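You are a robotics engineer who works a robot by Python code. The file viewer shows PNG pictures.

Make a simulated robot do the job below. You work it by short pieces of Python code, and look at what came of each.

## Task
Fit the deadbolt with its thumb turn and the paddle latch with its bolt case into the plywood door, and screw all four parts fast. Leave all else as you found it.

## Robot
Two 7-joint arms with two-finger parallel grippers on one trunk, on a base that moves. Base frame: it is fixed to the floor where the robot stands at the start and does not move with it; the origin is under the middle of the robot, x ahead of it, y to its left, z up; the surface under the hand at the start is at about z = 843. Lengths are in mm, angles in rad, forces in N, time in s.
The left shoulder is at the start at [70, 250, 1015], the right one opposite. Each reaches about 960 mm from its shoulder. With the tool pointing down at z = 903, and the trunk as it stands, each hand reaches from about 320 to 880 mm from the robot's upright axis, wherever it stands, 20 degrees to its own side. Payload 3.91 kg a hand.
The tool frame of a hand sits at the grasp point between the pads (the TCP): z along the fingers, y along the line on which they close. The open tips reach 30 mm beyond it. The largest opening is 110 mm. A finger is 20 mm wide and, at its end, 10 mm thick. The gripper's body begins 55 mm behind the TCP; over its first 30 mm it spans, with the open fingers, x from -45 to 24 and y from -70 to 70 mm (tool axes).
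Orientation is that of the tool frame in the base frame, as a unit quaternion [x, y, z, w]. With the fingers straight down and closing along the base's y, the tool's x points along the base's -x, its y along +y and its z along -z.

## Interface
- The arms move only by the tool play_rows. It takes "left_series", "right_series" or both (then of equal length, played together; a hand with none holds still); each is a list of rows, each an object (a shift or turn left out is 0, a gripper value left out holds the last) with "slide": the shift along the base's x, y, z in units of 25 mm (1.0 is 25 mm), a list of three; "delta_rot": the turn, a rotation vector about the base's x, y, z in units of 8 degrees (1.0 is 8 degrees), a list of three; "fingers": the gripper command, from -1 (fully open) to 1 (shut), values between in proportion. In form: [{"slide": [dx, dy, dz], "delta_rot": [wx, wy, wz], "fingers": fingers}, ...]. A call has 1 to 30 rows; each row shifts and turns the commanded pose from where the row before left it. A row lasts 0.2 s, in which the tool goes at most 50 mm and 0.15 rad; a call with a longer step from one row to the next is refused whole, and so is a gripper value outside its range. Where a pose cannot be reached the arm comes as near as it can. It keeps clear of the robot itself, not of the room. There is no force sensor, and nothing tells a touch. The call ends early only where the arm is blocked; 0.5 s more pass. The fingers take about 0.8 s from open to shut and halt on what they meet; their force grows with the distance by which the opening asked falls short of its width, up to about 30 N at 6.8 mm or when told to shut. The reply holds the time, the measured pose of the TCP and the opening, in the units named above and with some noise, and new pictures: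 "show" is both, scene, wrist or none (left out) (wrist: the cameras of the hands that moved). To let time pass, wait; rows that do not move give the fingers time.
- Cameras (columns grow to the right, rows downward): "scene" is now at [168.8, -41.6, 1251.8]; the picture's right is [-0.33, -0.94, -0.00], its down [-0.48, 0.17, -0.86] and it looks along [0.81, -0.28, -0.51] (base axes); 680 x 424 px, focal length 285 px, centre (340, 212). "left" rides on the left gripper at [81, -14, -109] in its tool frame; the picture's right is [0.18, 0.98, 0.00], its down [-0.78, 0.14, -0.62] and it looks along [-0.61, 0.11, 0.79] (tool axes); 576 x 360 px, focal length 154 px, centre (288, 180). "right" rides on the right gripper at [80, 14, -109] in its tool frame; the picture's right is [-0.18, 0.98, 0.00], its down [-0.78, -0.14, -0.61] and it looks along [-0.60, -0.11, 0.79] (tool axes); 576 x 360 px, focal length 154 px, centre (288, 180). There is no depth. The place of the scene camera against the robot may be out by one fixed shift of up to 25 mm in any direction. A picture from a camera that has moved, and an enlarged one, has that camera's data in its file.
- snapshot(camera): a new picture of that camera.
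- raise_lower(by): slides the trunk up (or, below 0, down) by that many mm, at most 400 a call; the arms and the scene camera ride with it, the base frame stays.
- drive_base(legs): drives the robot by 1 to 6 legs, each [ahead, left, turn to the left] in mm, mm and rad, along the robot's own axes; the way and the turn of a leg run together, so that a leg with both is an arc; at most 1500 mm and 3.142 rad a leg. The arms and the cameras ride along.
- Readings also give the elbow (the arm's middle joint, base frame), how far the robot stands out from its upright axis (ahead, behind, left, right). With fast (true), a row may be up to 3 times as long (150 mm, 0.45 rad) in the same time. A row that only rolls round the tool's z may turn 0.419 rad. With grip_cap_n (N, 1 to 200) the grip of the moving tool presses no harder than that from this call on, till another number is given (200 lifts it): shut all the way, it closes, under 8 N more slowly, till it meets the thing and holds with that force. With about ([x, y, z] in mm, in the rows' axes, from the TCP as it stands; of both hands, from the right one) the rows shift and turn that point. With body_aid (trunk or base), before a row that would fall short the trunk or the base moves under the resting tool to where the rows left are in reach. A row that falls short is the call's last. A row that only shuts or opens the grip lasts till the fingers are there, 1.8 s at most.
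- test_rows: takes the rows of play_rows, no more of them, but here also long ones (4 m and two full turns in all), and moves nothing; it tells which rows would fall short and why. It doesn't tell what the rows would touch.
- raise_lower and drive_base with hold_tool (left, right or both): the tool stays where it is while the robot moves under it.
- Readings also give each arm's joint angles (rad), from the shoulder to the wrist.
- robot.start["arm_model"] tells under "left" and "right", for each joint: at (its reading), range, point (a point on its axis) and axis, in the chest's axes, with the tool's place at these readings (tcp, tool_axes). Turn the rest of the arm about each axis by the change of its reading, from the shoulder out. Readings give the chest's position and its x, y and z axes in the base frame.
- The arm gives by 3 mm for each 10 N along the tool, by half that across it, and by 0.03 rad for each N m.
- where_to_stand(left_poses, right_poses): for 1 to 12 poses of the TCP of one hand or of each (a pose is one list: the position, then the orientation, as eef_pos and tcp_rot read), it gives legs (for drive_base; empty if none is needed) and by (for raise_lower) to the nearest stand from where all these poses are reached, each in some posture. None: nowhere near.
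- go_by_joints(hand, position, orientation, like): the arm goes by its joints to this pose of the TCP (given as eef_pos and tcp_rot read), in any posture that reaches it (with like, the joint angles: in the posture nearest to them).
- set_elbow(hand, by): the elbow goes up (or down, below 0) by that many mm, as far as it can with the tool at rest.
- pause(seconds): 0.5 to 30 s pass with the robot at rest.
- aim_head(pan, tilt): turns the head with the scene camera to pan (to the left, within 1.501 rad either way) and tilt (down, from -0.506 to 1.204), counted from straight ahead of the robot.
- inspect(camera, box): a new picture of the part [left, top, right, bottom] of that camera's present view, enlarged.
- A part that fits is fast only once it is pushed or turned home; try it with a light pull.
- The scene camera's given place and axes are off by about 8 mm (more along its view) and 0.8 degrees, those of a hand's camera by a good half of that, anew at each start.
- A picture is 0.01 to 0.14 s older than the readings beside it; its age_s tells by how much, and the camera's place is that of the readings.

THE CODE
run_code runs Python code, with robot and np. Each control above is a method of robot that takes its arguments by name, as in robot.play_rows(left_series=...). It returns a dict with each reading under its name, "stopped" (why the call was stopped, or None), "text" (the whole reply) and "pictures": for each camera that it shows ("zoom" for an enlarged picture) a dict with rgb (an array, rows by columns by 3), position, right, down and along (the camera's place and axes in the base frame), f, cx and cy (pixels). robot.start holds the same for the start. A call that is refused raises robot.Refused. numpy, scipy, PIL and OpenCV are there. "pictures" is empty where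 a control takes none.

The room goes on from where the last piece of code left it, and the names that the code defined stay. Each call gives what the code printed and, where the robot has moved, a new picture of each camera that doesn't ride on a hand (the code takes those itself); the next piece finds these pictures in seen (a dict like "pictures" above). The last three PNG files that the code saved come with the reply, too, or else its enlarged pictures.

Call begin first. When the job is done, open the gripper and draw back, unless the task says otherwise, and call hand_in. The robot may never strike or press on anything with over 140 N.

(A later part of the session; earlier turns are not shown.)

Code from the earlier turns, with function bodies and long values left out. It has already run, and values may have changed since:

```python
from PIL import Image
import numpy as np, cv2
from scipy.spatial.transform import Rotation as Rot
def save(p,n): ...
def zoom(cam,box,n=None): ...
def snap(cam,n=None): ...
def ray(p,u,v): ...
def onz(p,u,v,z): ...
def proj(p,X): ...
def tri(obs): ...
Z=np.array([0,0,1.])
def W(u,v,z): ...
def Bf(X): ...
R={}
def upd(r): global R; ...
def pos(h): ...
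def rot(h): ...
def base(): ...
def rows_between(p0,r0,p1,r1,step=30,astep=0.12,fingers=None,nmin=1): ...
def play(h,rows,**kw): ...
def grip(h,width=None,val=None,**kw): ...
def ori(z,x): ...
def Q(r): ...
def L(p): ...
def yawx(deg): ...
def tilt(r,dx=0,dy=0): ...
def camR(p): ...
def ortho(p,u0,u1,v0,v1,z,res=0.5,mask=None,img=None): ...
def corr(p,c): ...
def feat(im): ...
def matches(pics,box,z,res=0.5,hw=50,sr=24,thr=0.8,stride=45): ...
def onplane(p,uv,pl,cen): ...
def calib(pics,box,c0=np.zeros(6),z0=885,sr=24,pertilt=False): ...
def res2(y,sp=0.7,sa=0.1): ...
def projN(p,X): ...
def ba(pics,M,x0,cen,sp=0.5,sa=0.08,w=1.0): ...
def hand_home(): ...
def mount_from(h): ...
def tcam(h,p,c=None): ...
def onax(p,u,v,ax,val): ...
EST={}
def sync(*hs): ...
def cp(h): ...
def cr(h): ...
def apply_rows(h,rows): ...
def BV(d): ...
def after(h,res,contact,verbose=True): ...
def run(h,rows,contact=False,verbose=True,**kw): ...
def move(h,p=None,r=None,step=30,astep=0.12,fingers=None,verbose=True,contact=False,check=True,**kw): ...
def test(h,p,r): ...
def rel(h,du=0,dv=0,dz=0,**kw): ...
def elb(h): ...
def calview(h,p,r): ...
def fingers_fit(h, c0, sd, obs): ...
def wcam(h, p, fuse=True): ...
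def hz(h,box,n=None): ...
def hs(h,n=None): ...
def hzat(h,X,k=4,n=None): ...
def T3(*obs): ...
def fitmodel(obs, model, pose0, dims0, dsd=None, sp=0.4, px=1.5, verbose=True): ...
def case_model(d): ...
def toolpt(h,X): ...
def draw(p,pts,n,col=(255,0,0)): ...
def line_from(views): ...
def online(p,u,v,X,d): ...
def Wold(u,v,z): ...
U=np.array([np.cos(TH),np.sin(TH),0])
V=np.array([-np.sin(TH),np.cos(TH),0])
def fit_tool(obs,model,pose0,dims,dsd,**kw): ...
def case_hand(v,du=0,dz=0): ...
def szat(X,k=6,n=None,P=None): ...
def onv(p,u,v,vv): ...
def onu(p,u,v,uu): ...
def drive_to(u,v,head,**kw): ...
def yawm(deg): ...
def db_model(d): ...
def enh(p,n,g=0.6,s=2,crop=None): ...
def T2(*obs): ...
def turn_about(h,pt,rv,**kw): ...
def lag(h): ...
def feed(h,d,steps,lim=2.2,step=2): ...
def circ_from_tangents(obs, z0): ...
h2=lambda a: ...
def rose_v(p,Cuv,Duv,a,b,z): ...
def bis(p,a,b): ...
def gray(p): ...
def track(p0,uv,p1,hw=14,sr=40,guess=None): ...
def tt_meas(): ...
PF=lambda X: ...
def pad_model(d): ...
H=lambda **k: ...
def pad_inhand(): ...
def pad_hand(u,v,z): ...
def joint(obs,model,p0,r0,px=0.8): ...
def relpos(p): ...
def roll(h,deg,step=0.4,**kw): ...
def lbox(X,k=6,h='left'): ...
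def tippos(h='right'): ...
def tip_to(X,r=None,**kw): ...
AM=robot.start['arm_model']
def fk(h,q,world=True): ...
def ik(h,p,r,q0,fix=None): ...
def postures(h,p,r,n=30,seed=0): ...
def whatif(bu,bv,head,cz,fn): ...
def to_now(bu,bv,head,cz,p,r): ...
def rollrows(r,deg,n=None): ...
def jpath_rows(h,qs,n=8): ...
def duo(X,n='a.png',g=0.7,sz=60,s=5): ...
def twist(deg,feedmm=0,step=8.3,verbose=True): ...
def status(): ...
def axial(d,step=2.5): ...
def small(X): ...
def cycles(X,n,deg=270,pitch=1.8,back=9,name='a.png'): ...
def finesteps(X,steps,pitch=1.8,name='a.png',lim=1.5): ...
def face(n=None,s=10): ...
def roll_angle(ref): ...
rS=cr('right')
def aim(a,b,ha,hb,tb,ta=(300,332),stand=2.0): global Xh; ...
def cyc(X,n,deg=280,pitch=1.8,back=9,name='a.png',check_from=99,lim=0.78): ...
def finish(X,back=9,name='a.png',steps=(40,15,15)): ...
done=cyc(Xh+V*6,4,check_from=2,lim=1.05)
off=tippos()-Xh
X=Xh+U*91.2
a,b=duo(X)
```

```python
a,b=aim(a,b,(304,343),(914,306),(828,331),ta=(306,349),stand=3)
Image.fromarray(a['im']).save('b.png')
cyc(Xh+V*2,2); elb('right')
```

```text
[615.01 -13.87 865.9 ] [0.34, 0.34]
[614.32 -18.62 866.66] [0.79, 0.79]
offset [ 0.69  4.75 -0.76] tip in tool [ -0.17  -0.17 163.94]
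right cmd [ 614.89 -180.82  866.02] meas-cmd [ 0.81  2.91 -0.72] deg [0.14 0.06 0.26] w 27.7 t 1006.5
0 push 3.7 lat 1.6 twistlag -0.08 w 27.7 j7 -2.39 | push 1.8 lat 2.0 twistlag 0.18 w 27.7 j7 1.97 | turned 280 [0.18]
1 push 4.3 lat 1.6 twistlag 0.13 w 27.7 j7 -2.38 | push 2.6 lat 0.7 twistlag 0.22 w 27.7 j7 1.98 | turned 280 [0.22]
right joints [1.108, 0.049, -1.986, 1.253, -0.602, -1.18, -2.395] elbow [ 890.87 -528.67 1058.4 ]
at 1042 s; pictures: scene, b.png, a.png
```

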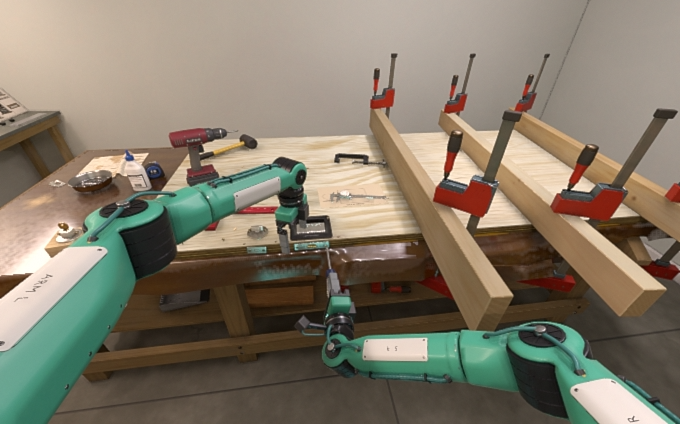

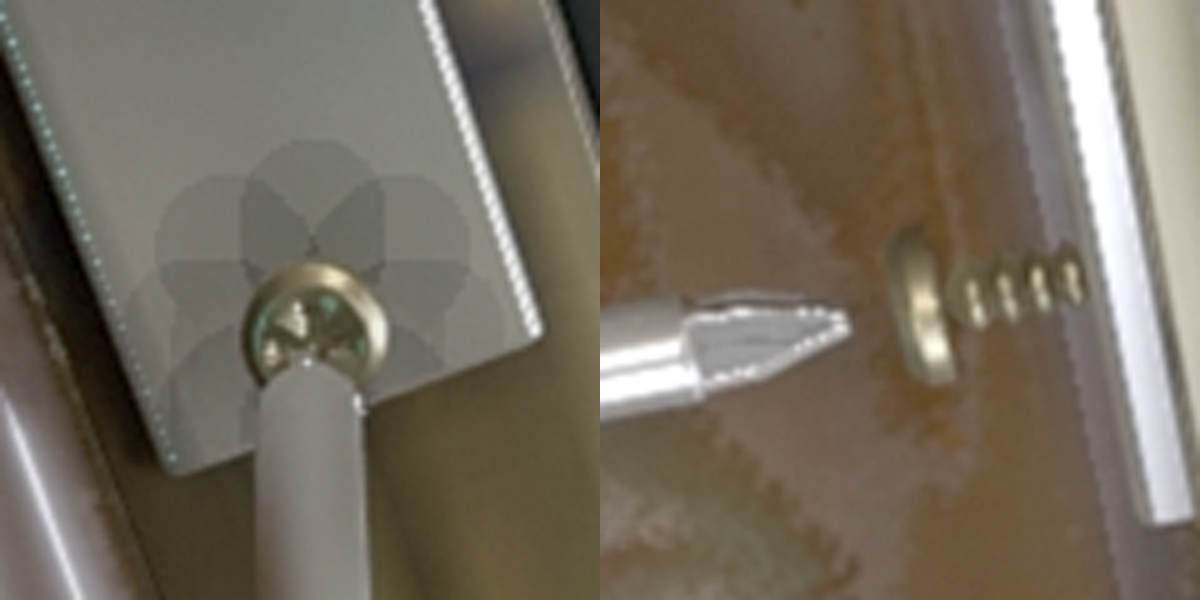

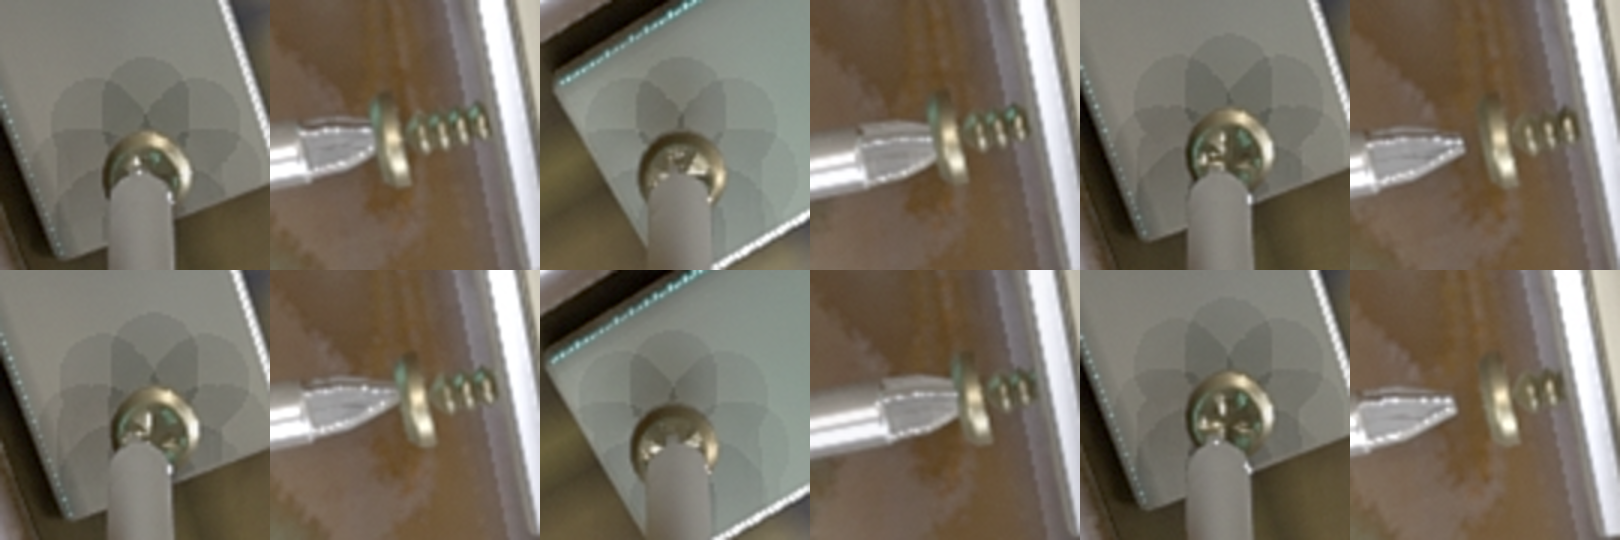

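```python
rel('right',dz=0.8,contact=True)
done=cyc(Xh+V*6,5,check_from=3,lim=1.05); print(done)
if done: finish(Xh+V*8,name='b.png')
```

```text
right cmd [ 614.89 -178.02  866.82] meas-cmd [ 0.08  1.59 -1.12] deg [-0.22  0.19 -0.03] w 27.7 t 1042.1
0 push 1.7 lat 1.3 twistlag 0.18 w 27.7 j7 -2.39 | push 2.1 lat 2.8 twistlag 0.63 w 27.7 j7 1.98 | turned 280 [0.63]
1 push 3.7 lat 1.0 twistlag 0.12 w 27.7 j7 -2.39 | push 0.7 lat 2.2 twistlag 0.67 w 27.7 j7 1.96 | turned 280 [0.67]
2 push 4.3 lat 3.4 twistlag 0.12 w 27.7 j7 -2.38 | push 4.2 lat 0.8 twistlag 0.71 w 27.7 j7 1.99 | turned 280 [0.71]
3 push 1.3 lat 1.6 twistlag 0.10 w 27.7 j7 -2.37 | push 1.2 lat 2.9 twistlag 1.47 w 27.7 j7 0.29 | turned 175 [0.75, 0.87, 1.19, 1.47]
True
['push 3.4 lat 1.2 twistlag 0.02 w 27.7 j7 -2.38', 1.13, 1.12, 1.12]
at 1121 s; pictures: scene, a.png, b.png
```

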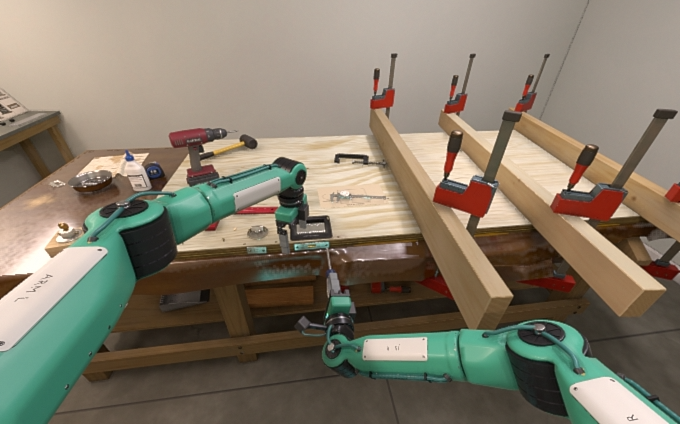

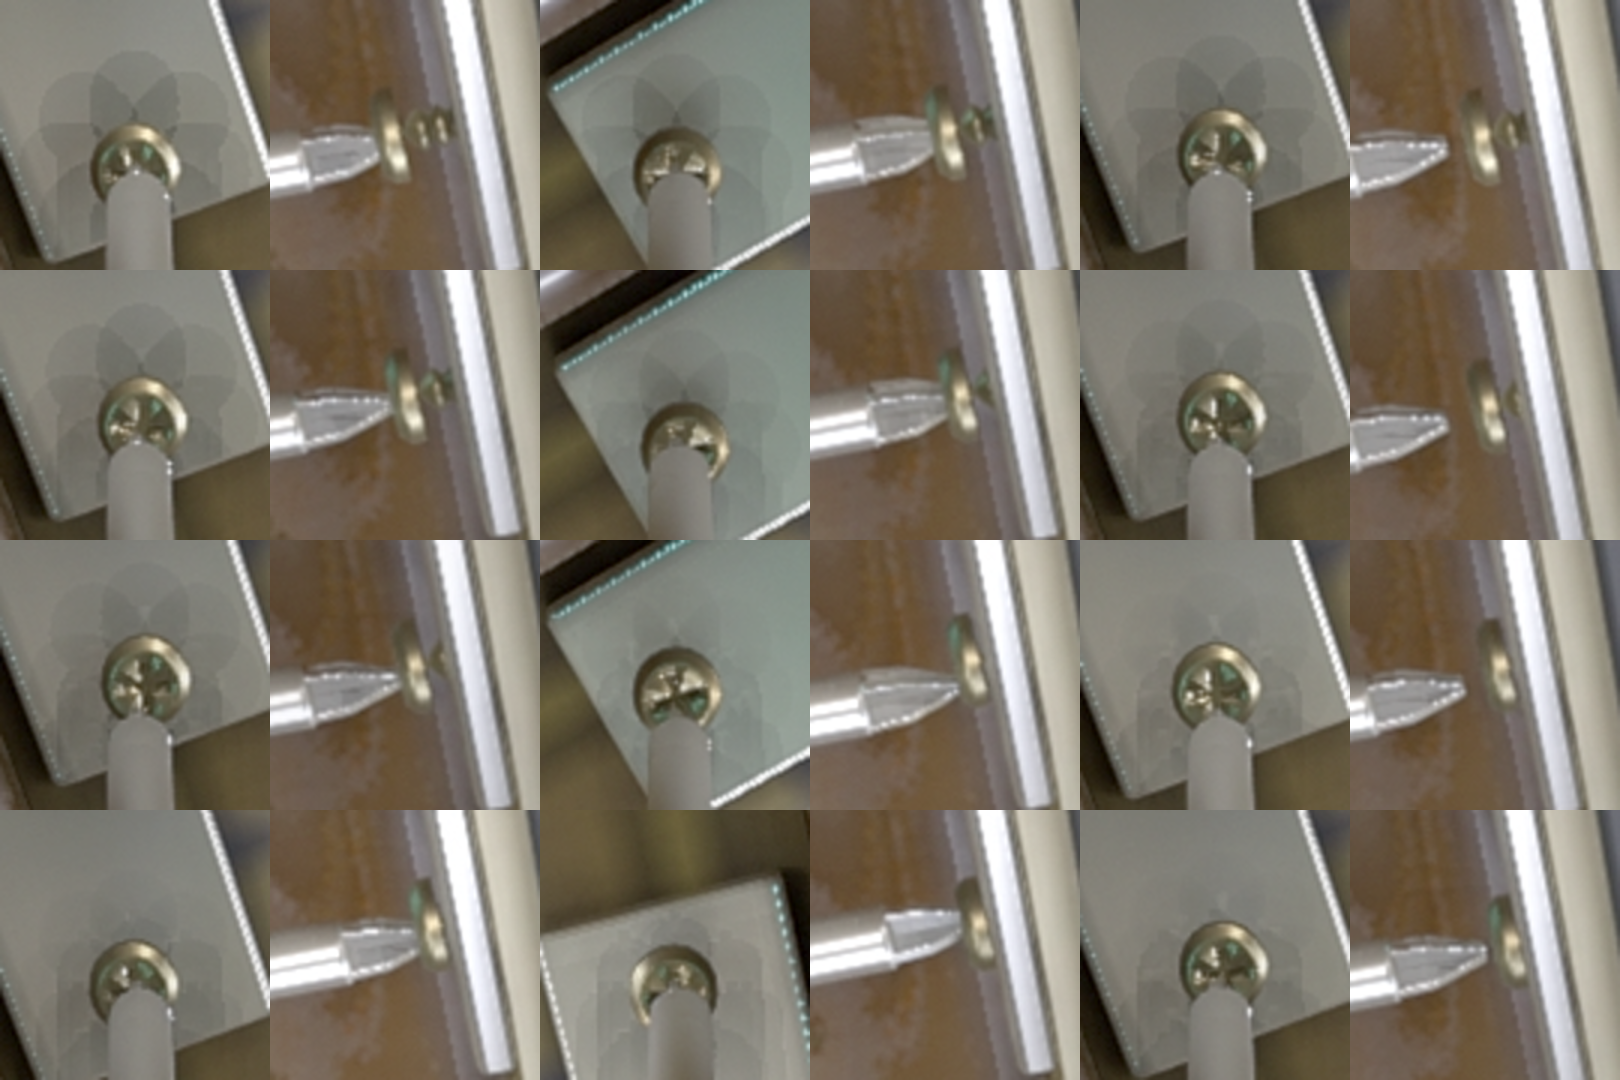

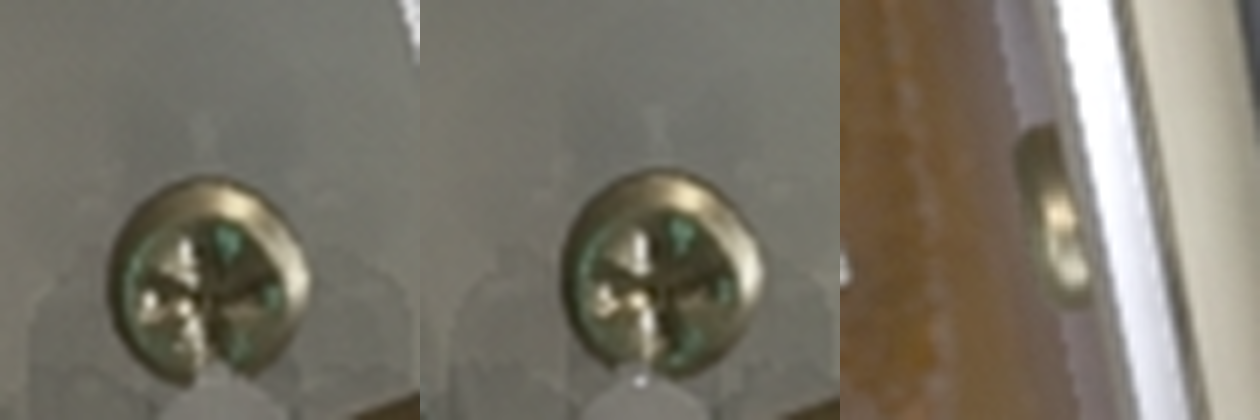

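```python
upd(robot.pause(seconds=0.5)) if False else None
print(Bf(pos('right')), Bf(tippos()))
```

```text
[ 615.1  -176.09  865.5 ] [614.12 -17.94 867.23]
at 1121 s; pictures: none, as the robot has not moved
```

```python
axial(-40,10)
elb('right'); elb('left'); print(AM['right']['range'])
print(Bf(tippos()))
```

```text
right joints [1.103, 0.101, -2.009, 1.395, -0.613, -1.272, -2.428] elbow [ 912.08 -533.48 1059.4 ]
left joints [1.431, 0.361, -1.583, 0.768, 1.52, -1.426, -1.309] elbow [ 301.03 -326.73 1194.1 ]
[[-1.15192, 2.96706], [-0.40143, 2.56563], [-2.56563, 2.56563], [0.03491, 2.51327], [-2.86234, 2.86234], [-2.00713, 2.00713], [-3.00197, 3.00197]]
[614.13 -57.94 867.21]
at 1122 s; pictures: scene
```

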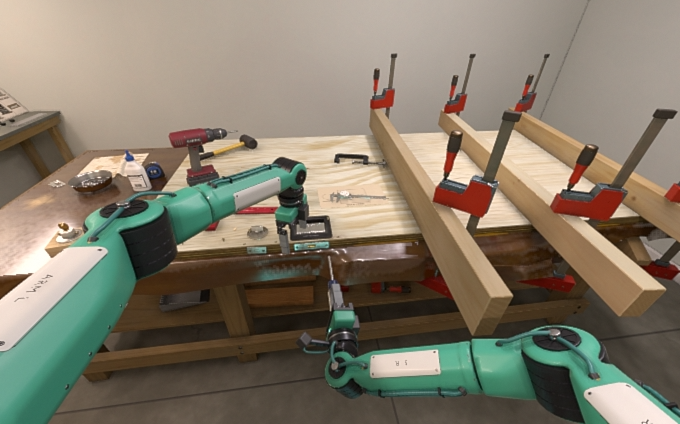

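```python
rel('left',0,0,130)
rel('left',-150,-60,0)
rel('right',0,0,120)
elb('right')
drive_to(250,-830,np.pi/2-0.286)
elb('right'); print(Bf(pos('right')),Bf(pos('left')))
for cz in (1250,1330):
    print(cz)
    whatif(250,-600,np.pi/2,cz,lambda:postures('right',W(420,58,1065),ori(-Z,-V),n=14))
```

```text
left cmd [ 519.99  -28.14 1078.97] meas-cmd [ 0.77 -0.11 -0.57] deg [ 0.25 -0.14 -0.05] w 110.1 t 1124.0
left cmd [ 370.18  -88.17 1078.83] meas-cmd [-1.04 -2.   -1.33] deg [ 0.19 -0.11 -0.04] w 110.1 t 1125.6
right cmd [ 614.89 -219.94  986.81] meas-cmd [1.65 3.33 0.39] deg [-0.17 -0.13  0.13] w 27.7 t 1126.8
right joints [1.251, 0.176, -1.908, 1.644, -0.461, -1.316, -2.606] elbow [ 948.19 -521.64 1125.  ]
base [ 255.15 -835.58    0.  ] 1.29
right joints [1.251, 0.178, -1.908, 1.644, -0.464, -1.316, -2.604] elbow [ 675.55 -490.02 1122.3 ]
[ 343.62 -185.56  985.2 ] [  99.16  -57.56 1077.6 ]
1250
[ 1.13  0.43 -0.86  1.48  1.08 -2.01  0.8 ] elbow [ 650. -192. 1107.]
[ 1.13  0.43 -0.86  1.48 -2.06  2.01 -2.35] elbow [ 650. -192. 1107.]
[ 1.54  0.57 -1.51  1.48 -1.6   1.61 -2.24] elbow [ 698. -187. 1242.]
[ 1.55  0.57 -1.54  1.48  1.56 -1.59  0.9 ] elbow [ 698. -187. 1246.]
[ 1.84  0.52 -1.99  1.48 -1.3   1.32 -2.27] elbow [ 682. -189. 1341.]
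1330
[ 0.91  0.33 -0.68  1.46 -2.33  2.01 -2.48] elbow [ 617. -221. 1111.]
[ 0.95  0.37 -0.75  1.46  0.88 -1.97  0.7 ] elbow [ 630. -217. 1124.]
[ 1.44  0.56 -1.57  1.46 -1.67  1.49 -2.25] elbow [ 695. -188. 1286.]
[ 1.45  0.56 -1.59  1.46  1.48 -1.48  0.9 ] elbow [ 695. -187. 1290.]
[ 1.73  0.5  -2.03  1.46 -1.37  1.21 -2.26] elbow [ 676. -178. 1381.]
at 1129 s; pictures: scene
```

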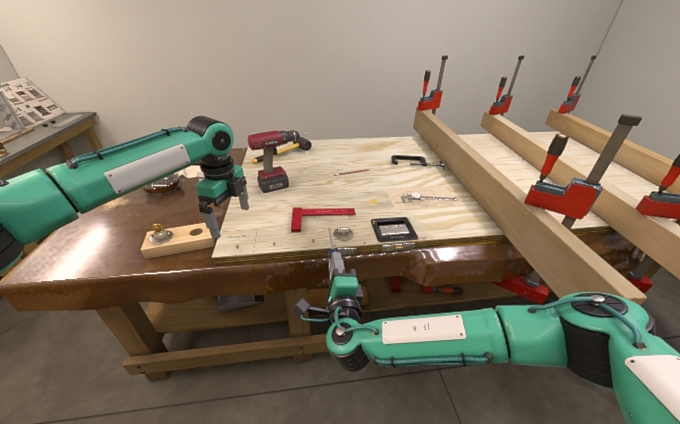

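```python
upd(robot.raise_lower(by=60)); sync()
print(Bf(R['chest position']), Bf(pos('right')))
rel('right',60,0,110)
rD=Rot.from_rotvec(U*-np.pi/2)*cr('right')
print(BV(rD.apply([1,0,0])),BV(rD.apply([0,0,1])))
rD=ori(-Z,rD.apply([1,0,0]))
t=test('right',cp('right'),rD)
move('right',r=rD)
elb('right'); print(Bf(tippos()))
```

```text
[ 256.92 -825.37 1311.2 ] [ 340.86 -185.55 1044.7 ]
right cmd [ 400.86 -185.55 1154.7 ] meas-cmd [ 2.07 -1.66  0.5 ] deg [-0.15  0.07  0.26] w 27.7 t 1131.6
[-0.99  0.17  0.  ] [-0. -0. -1.]
right hand would fall short: row 5, 6, 7, 8 (row 5: joint 3, 7 at its end (1 is at the shoulder); short by 1.0 mm and 0.052 rad; another posture of the arm reaches the last pose; with body_aid the robot looks for a place from which the rows are in reach)
Traceback (most recent call last):
  File "code162", line 8, in <module>
    move('right',r=rD)
    ~~~~^^^^^^^^^^^^^^
  File "code22", line 27, in move
    if not t['text'].startswith('every row'): raise RuntimeError(t['text'])
                                              ^^^^^^^^^^^^^^^^^^^^^^^^^^^^^
RuntimeError: right hand would fall short: row 5, 6, 7, 8 (row 5: joint 3, 7 at its end (1 is at the shoulder); short by 1.0 mm and 0.052 rad; another posture of the arm reaches the last pose; with body_aid the robot looks for a place from which the rows are in reach)
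at 1132 s; pictures: scene
```

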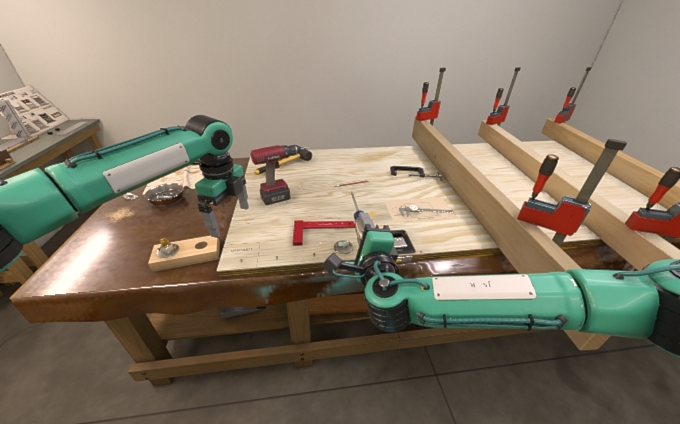

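```python
elb('right')
move('right',r=ori(V,Z),astep=0.14); elb('right')
rD=ori(-Z,V)
t=test('right',cp('right'),rD)
move('right',r=rD)
elb('right'); print(Bf(tippos()))
```

```text
right joints [1.431, 0.36, -1.822, 1.866, -0.297, -1.272, -2.71] elbow [ 738.82 -509.42 1254.8 ]
right cmd [ 401.89 -186.38 1154.95] meas-cmd [0.24 0.02 2.25] deg [ 0.15  0.19 -0.43] w 27.7 t 1134.1
right joints [1.023, 0.361, -1.368, 1.855, -0.442, -1.136, -1.707] elbow [ 726.14 -555.16 1122.1 ]
every row is in reach
right cmd [ 401.97 -186.37 1155.7 ] meas-cmd [0.56 1.43 0.2 ] deg [-0.14 -0.18 -0.08] w 27.7 t 1137.6
right joints [1.424, 0.086, -1.216, 1.216, 1.306, -1.833, -2.354] elbow [ 642.15 -459.21 1259.5 ]
[ 402.44 -185.31  993.75]
at 1138 s; pictures: scene
```

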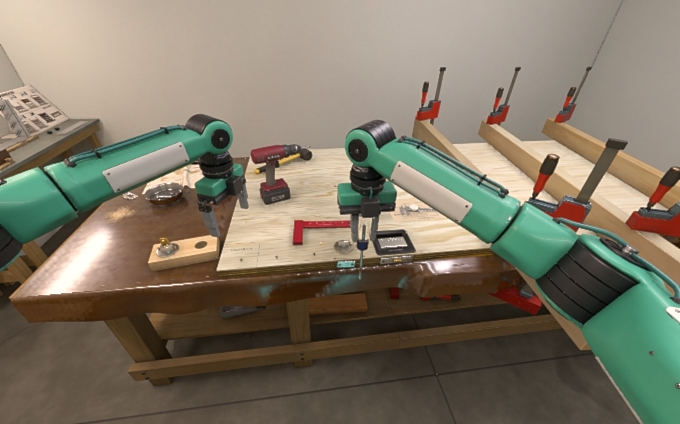

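```python
b=Bf(base()[:2]); drive_to(b[0],b[1],np.pi/2)
drive_to(270,-600,np.pi/2)
elb('right'); print(Bf(tippos()),Bf(pos('left')))
rV=ori(-Z,V)
tip_to(W(424,58,960),rV); elb('right')
t=robot.test_rows(right_series=[{'slide':[0,0,-60/25]}]+rollrows(rV,280)); print(t['text'])
p=hs('right'); Image.fromarray(p['rgb']).resize((1152,720)).save('a.png')
```

```text
base [ 257.98 -829.75    0.  ] 1.574
base [ 269.19 -609.64    0.  ] 1.569
right joints [1.424, 0.087, -1.216, 1.218, 1.304, -1.833, -2.354] elbow [ 536.33 -136.62 1255.1 ]
[226.36  59.81 992.7 ] [-102.57   93.75 1138.1 ]
right cmd [ 423.8   57.2 1122. ] meas-cmd [-0.45  0.62  1.  ] deg [-0.05 -0.25 -0.08] w 27.7 t 1143.7
right joints [1.356, 0.518, -1.23, 1.494, 1.356, -1.785, -2.22] elbow [ 700.61 -182.48 1239.9 ]
every row is in reach
at 1144 s; pictures: scene, a.png
```

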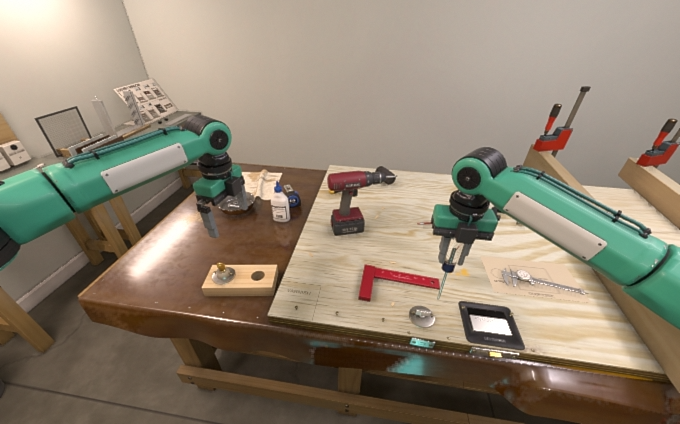

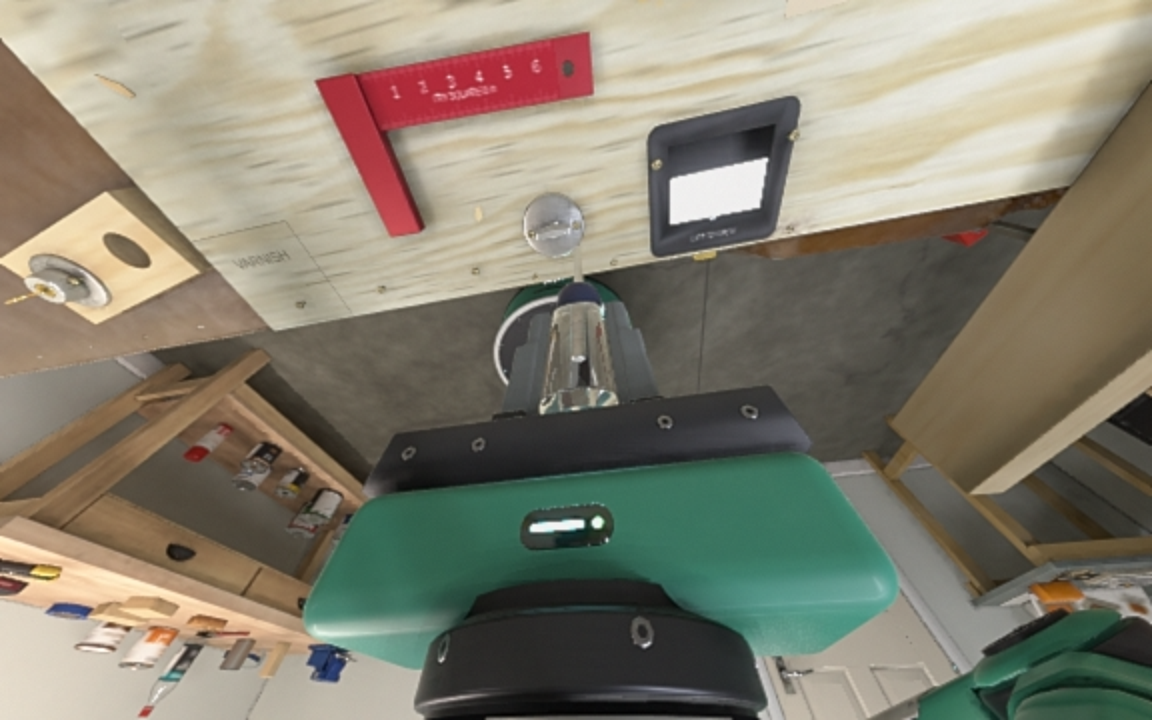

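```python
rO=tilt(ori(-Z,-V),0,-50); print(BV(rO.apply([0,0,1])),BV(rO.apply([1,0,0])))
elb('left')
test('left',W(200,-60,1100),ori(-Z,-V))
move('left',W(200,-60,1100),ori(-Z,-V)); elb('left')
test('left',W(380,-40,960),rO)
whatif(269,-610,np.pi/2,R['chest position'][2],lambda:postures('left',W(380,-40,945),rO,n=12))
```

```text
[-0.    0.77 -0.64] [ 0.   -0.64 -0.77]
left joints [1.536, 0.82, -1.456, 1.326, 1.52, -1.644, -1.218] elbow [-260.98 -247.17 1305.4 ]
every row is in reach
left cmd [ 200.  -60. 1100.] meas-cmd [-0.29 -1.09  0.4 ] deg [-0.27  0.22  0.08] w 110.1 t 1147.8
left joints [1.442, 0.492, -1.464, 1.826, 1.471, -1.646, 1.325] elbow [-155.68 -174.65 1271.8 ]
every row is in reach
[ 0.34 -0.17 -0.86  1.6  -0.51 -1.38  0.86] elbow [ 101. -399.  949.]
[ 0.13 -0.4  -0.6   1.6  -0.73 -1.18  0.58] elbow [ 185. -480.  955.]
[ 0.66  0.02 -1.24  1.6  -0.19 -1.52  1.24] elbow [  30. -291. 1003.]
[ 0.67  0.02 -1.24  1.6  -0.19 -1.52  1.24] elbow [  30. -290. 1004.]
[ 0.91  0.07 -1.51  1.6   0.04 -1.54  1.51] elbow [  12. -227. 1069.]
[ 1.16  0.04 -1.79  1.6  -2.86  1.49 -1.36] elbow [  19. -177. 1152.]
[ 1.16  0.04 -1.79  1.6  -2.86  1.49 -1.36] elbow [  19. -177. 1152.]
[ 1.2   0.04 -1.83  1.6  -2.83  1.48 -1.33] elbow [  22. -172. 1163.]
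at 1148 s; pictures: scene
```

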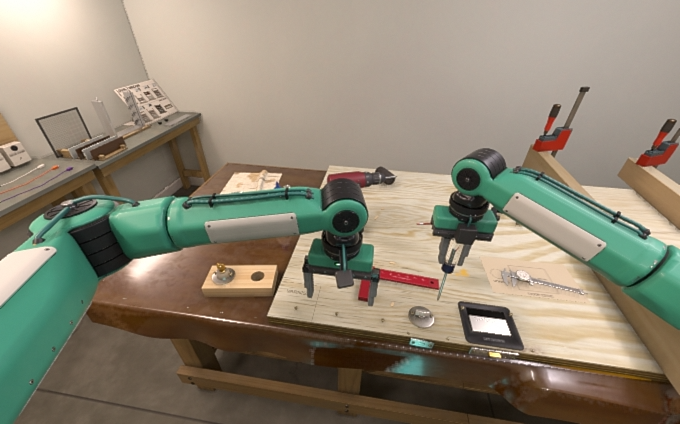

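```python
move('left',W(400,-45,1000),rO); elb('left')
move('left',W(410,-30,945),rO,step=15); elb('left')
tip_to(W(424,58,918),rV,step=10)
Xs=W(424,58,898)
a,b=duo(Xs,'a.png',sz=80,s=4)
p=hs('left'); Image.fromarray(p['rgb']).resize((1152,720)).save('b.png')
```

```text
left cmd [ 400.  -45. 1000.] meas-cmd [ 2.25 -2.56 -0.3 ] deg [ 0.15  0.29 -0.24] w 110.1 t 1149.9
left joints [1.349, -0.017, -1.843, 1.689, 0.457, -1.567, 1.871] elbow [  44.81 -143.67 1214.5 ]
left cmd [410. -30. 945.] meas-cmd [ 0.73  1.37 -0.8 ] deg [-0.2   0.11 -0.31] w 110.1 t 1151.2
left joints [1.272, -0.049, -1.892, 1.552, 0.391, -1.471, 1.874] elbow [  56.58 -153.08 1187.6 ]
right cmd [ 423.8   57.2 1080. ] meas-cmd [ 0.92 -1.43 -0.9 ] deg [ 0.02 -0.16 -0.08] w 27.7 t 1153.3
at 1153 s; pictures: scene, a.png, b.png
```

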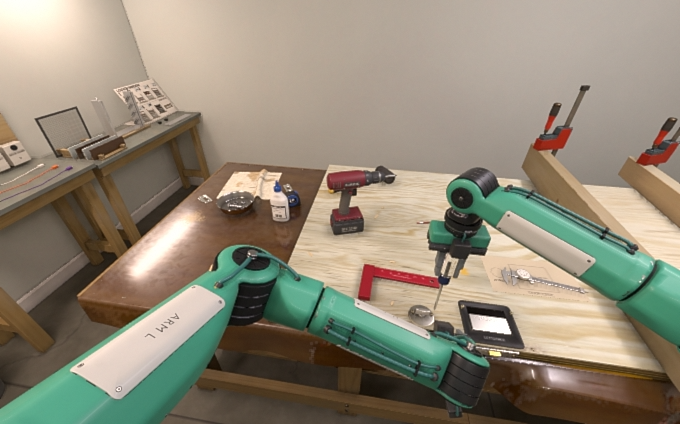

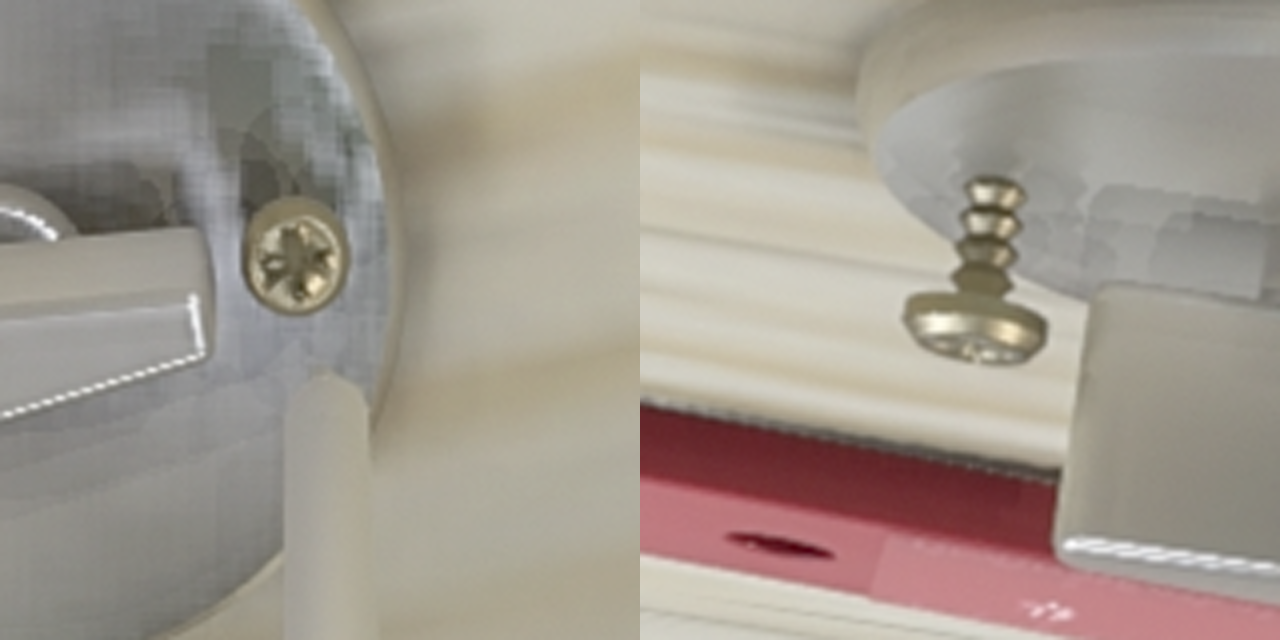

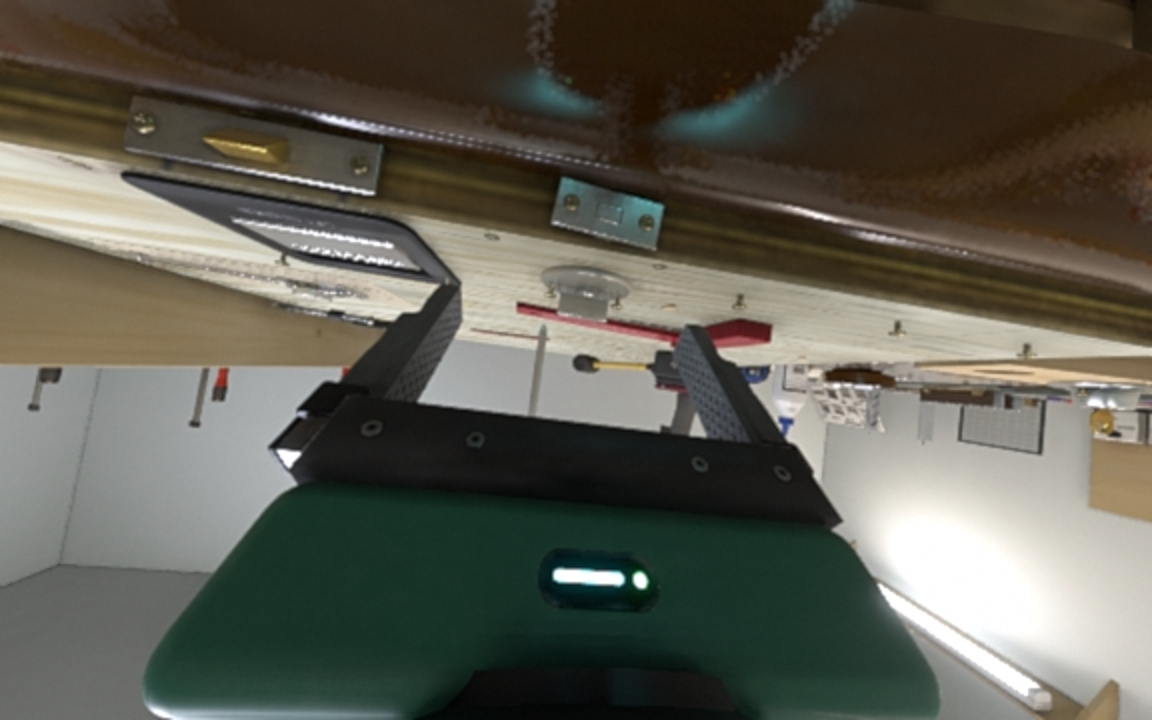

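```python
Xh=T3(a['f_'](297,265),b['f_'](976,352)); print(Bf(Xh))
tp=onz(*a['f_'](322,372),918) ; print(Bf(tp), toolpt('right',tp))
tip_to(Xh+Z*8,rV,step=3,contact=True); upd(robot.pause(seconds=0.5))
a,b=duo(Xh,'a.png')
```

```text
[423.53  59.39 899.26] [0.76, 0.76]
[423.53  59.39 899.26]
[425.56  56.87 918.  ] [  0.14   1.3  161.7 ]
right cmd [ 423.33   58.59 1069.26] meas-cmd [ 0.76 -0.41  1.34] deg [-0.14 -0.18 -0.08] w 27.7 t 1154.4
at 1155 s; pictures: scene, a.png
```

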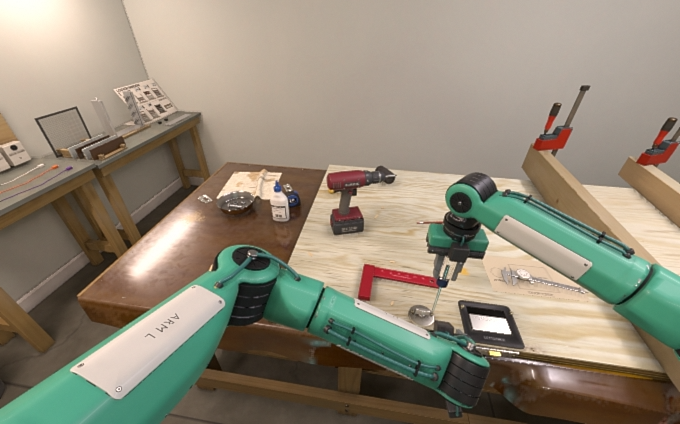

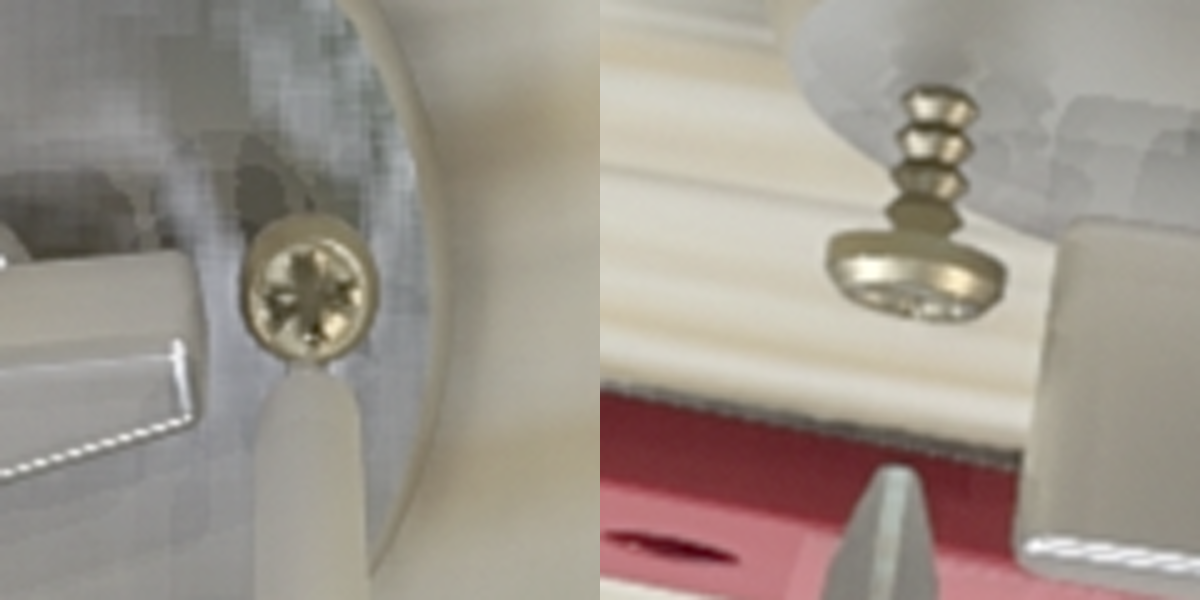

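```python
a,b=aim(a,b,(310,298),(912,305),(897,465),ta=(309,368),stand=3)
print(Bf(Xh),status())
```

```text
[423.24  58.22 899.59] [0.24, 0.24]
[422.87  56.69 907.66] [0.24, 0.24]
offset [ 0.37  1.52 -8.06] tip in tool [ -1.9   -0.46 161.61]
right cmd [ 423.69   60.12 1064.2 ] meas-cmd [ 0.39 -2.34 -0.4 ] deg [-0.2   0.3  -0.08] w 27.7 t 1155.9
[423.24  58.22 899.59] push -0.3 lat 2.5 twistlag -0.08 w 27.7 j7 -2.24
at 1156 s; pictures: scene, a.png
```

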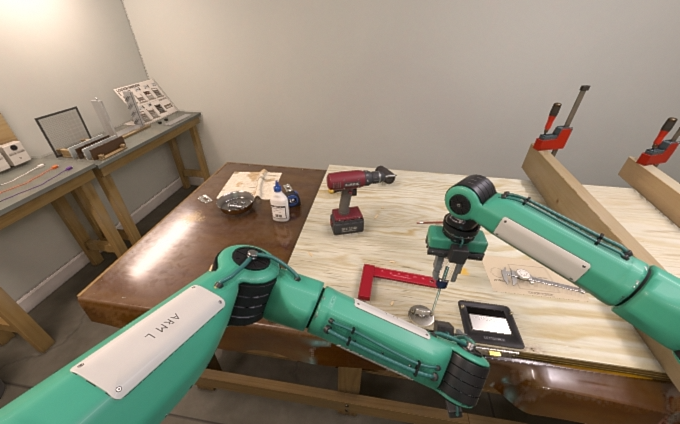

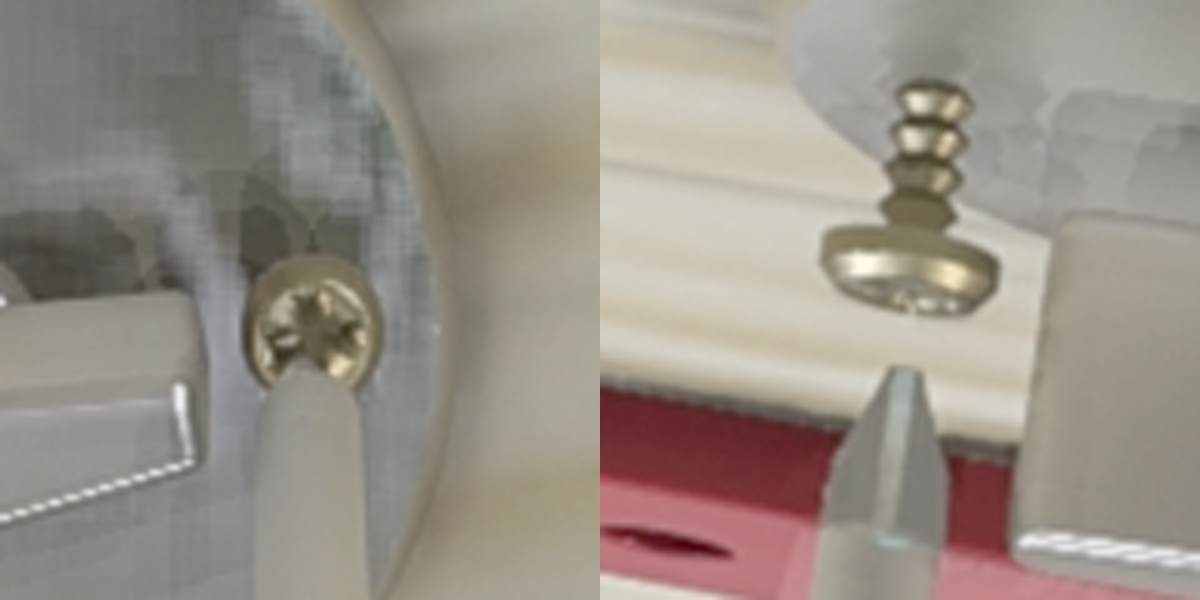

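```python
TIP=np.array([-0.2,0.2,162.])
cyc(Xh-Z*4,2)
a,b=duo(Xh,'b.png')
```

```text
0 push 3.9 lat 2.1 twistlag -0.08 w 27.7 j7 -2.24 | push 4.0 lat 1.0 twistlag 0.00 w 27.7 j7 2.59 | turned 280 [0.0]
1 push 4.2 lat 1.5 twistlag -0.24 w 27.7 j7 -2.22 | push 5.3 lat 0.8 twistlag 0.00 w 27.7 j7 2.58 | turned 280 [0.0]
at 1191 s; pictures: scene, a.png, b.png
```

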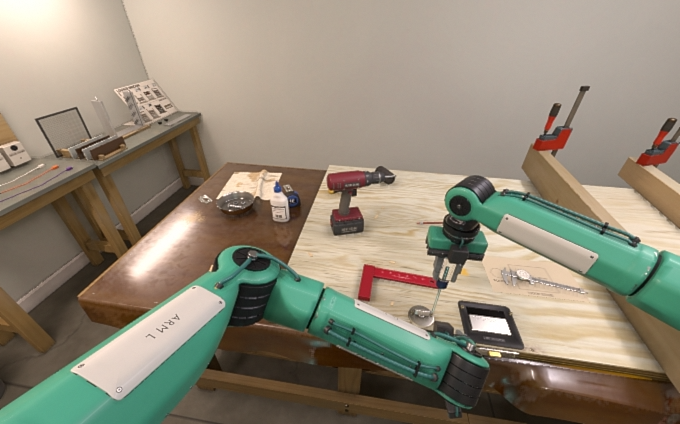

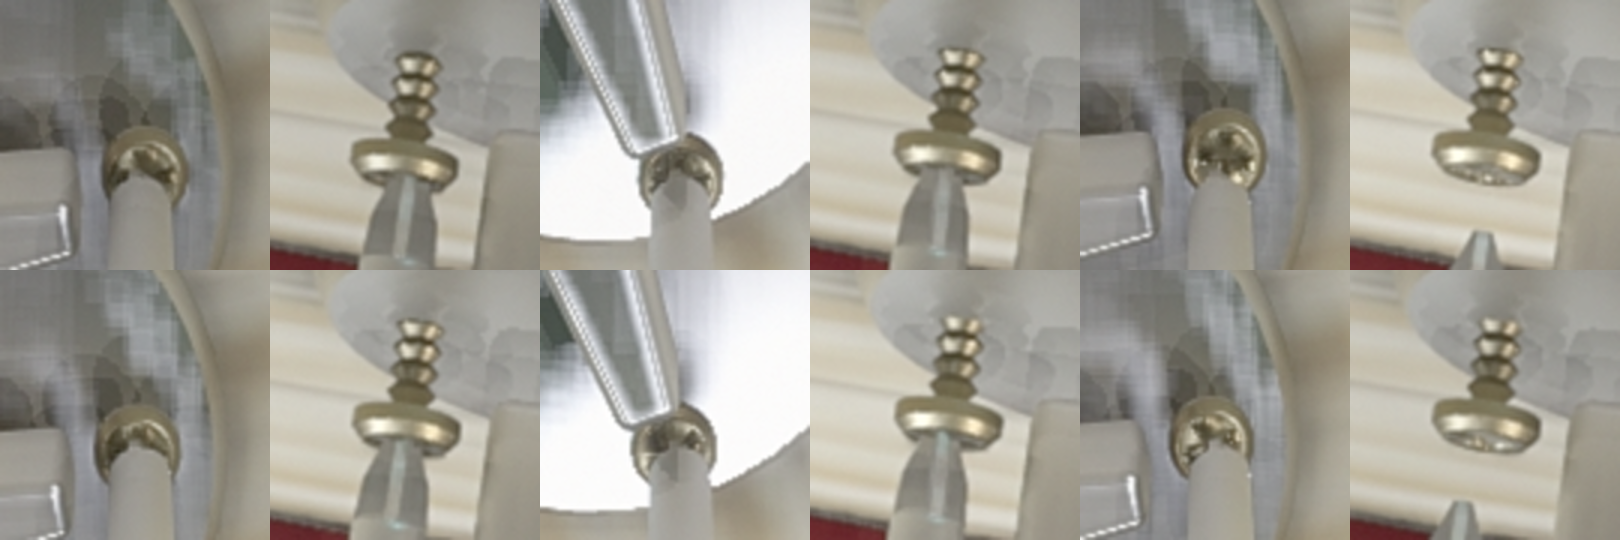

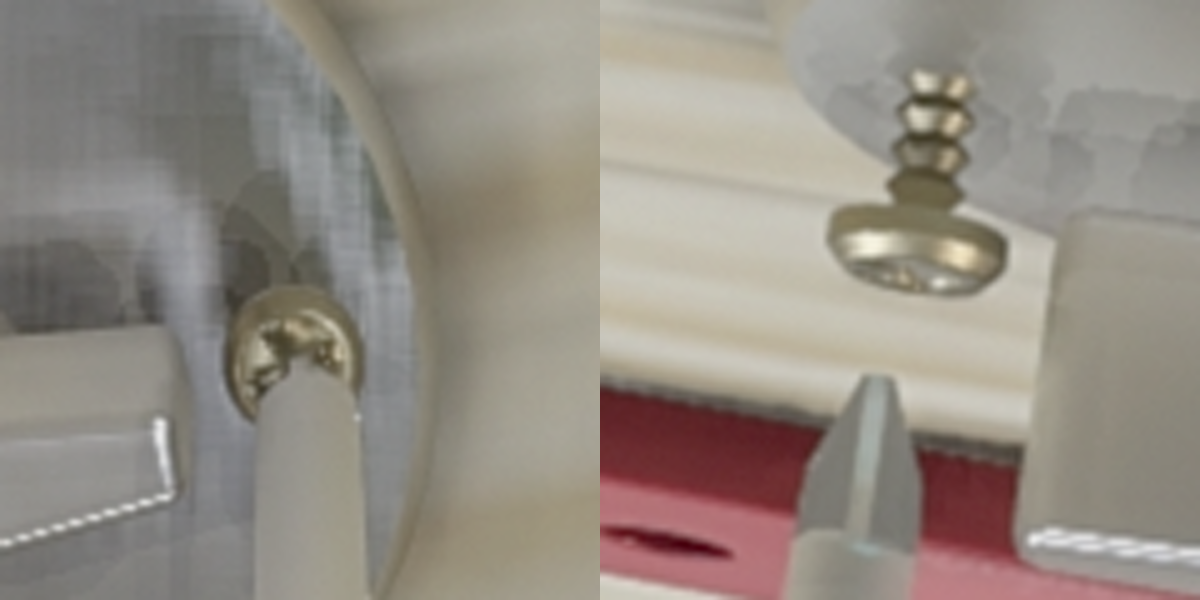

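```python
print(Bf(cp('right')),Bf(pos('right')),status())
Xh2=T3(a['f_'](295,362),b['f_'](915,278)); tp=T3(a['f_'](308,366),b['f_'](878,377)); print(BV(Xh2-tp),toolpt('right',tp))
```

```text
[ 423.69   60.12 1061.4 ] [ 425.2    61.09 1064.7 ] push 3.3 lat 1.8 twistlag -0.24 w 27.7 j7 -2.22
[423.8   58.9  898.28] [1.04, 1.04]
[424.83  60.02 903.07] [0.98, 0.98]
[-1.03 -1.12 -4.79] [ -0.1    1.13 158.33]
at 1191 s; pictures: none, as the robot has not moved
```

```python
ps=[]
for i in range(4):
    upd(robot.pause(seconds=0.5)); ps.append(Bf(pos('right')))
print(np.array(ps)); 
EST['right'][0]=W(*np.mean(ps,0))
move('right',cp('right')+U*-1.0+V*-1.0,contact=True,step=2)
f1=face(s=7)
for d in (3,3,2,2):
    axial(d); print(Bf(pos('right')),status())
f2=face(s=7)
twist(30,0,verbose=False); print(status()); f3=face(s=7)
axial(-13,3); twist(-30,verbose=False); print(Bf(pos('right')),status()); f4=face(s=7)
Image.fromarray(np.hstack([f1,f2,f3,f4])).save('a.png')
```

```text
[[ 424.76   59.36 1065.2 ]
 [ 424.76   59.36 1065.2 ]
 [ 424.76   59.36 1065.2 ]
 [ 424.76   59.36 1065.2 ]]
right cmd [ 423.76   58.36 1065.2 ] meas-cmd [-0.79 -1.13 -2.1 ] deg [ 0.05  0.25 -0.24] w 27.7 t 1193.3
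[ 423.58   58.18 1062.  ] push -0.2 lat 0.3 twistlag -0.24 w 27.7 j7 -2.21
[ 424.63   56.67 1059.  ] push -0.2 lat 1.9 twistlag -0.24 w 27.7 j7 -2.21
[ 422.83   57.4  1057.6 ] push 0.4 lat 1.3 twistlag -0.24 w 27.7 j7 -2.21
[ 423.13   57.47 1057.6 ] push 2.4 lat 1.1 twistlag -0.24 w 27.7 j7 -2.21
push 2.3 lat 1.1 twistlag 0.06 w 27.7 j7 -1.70
[ 423.38   58.65 1068.4 ] push 0.2 lat 0.5 twistlag 0.24 w 27.7 j7 -2.22
at 1200 s; pictures: scene, a.png
```

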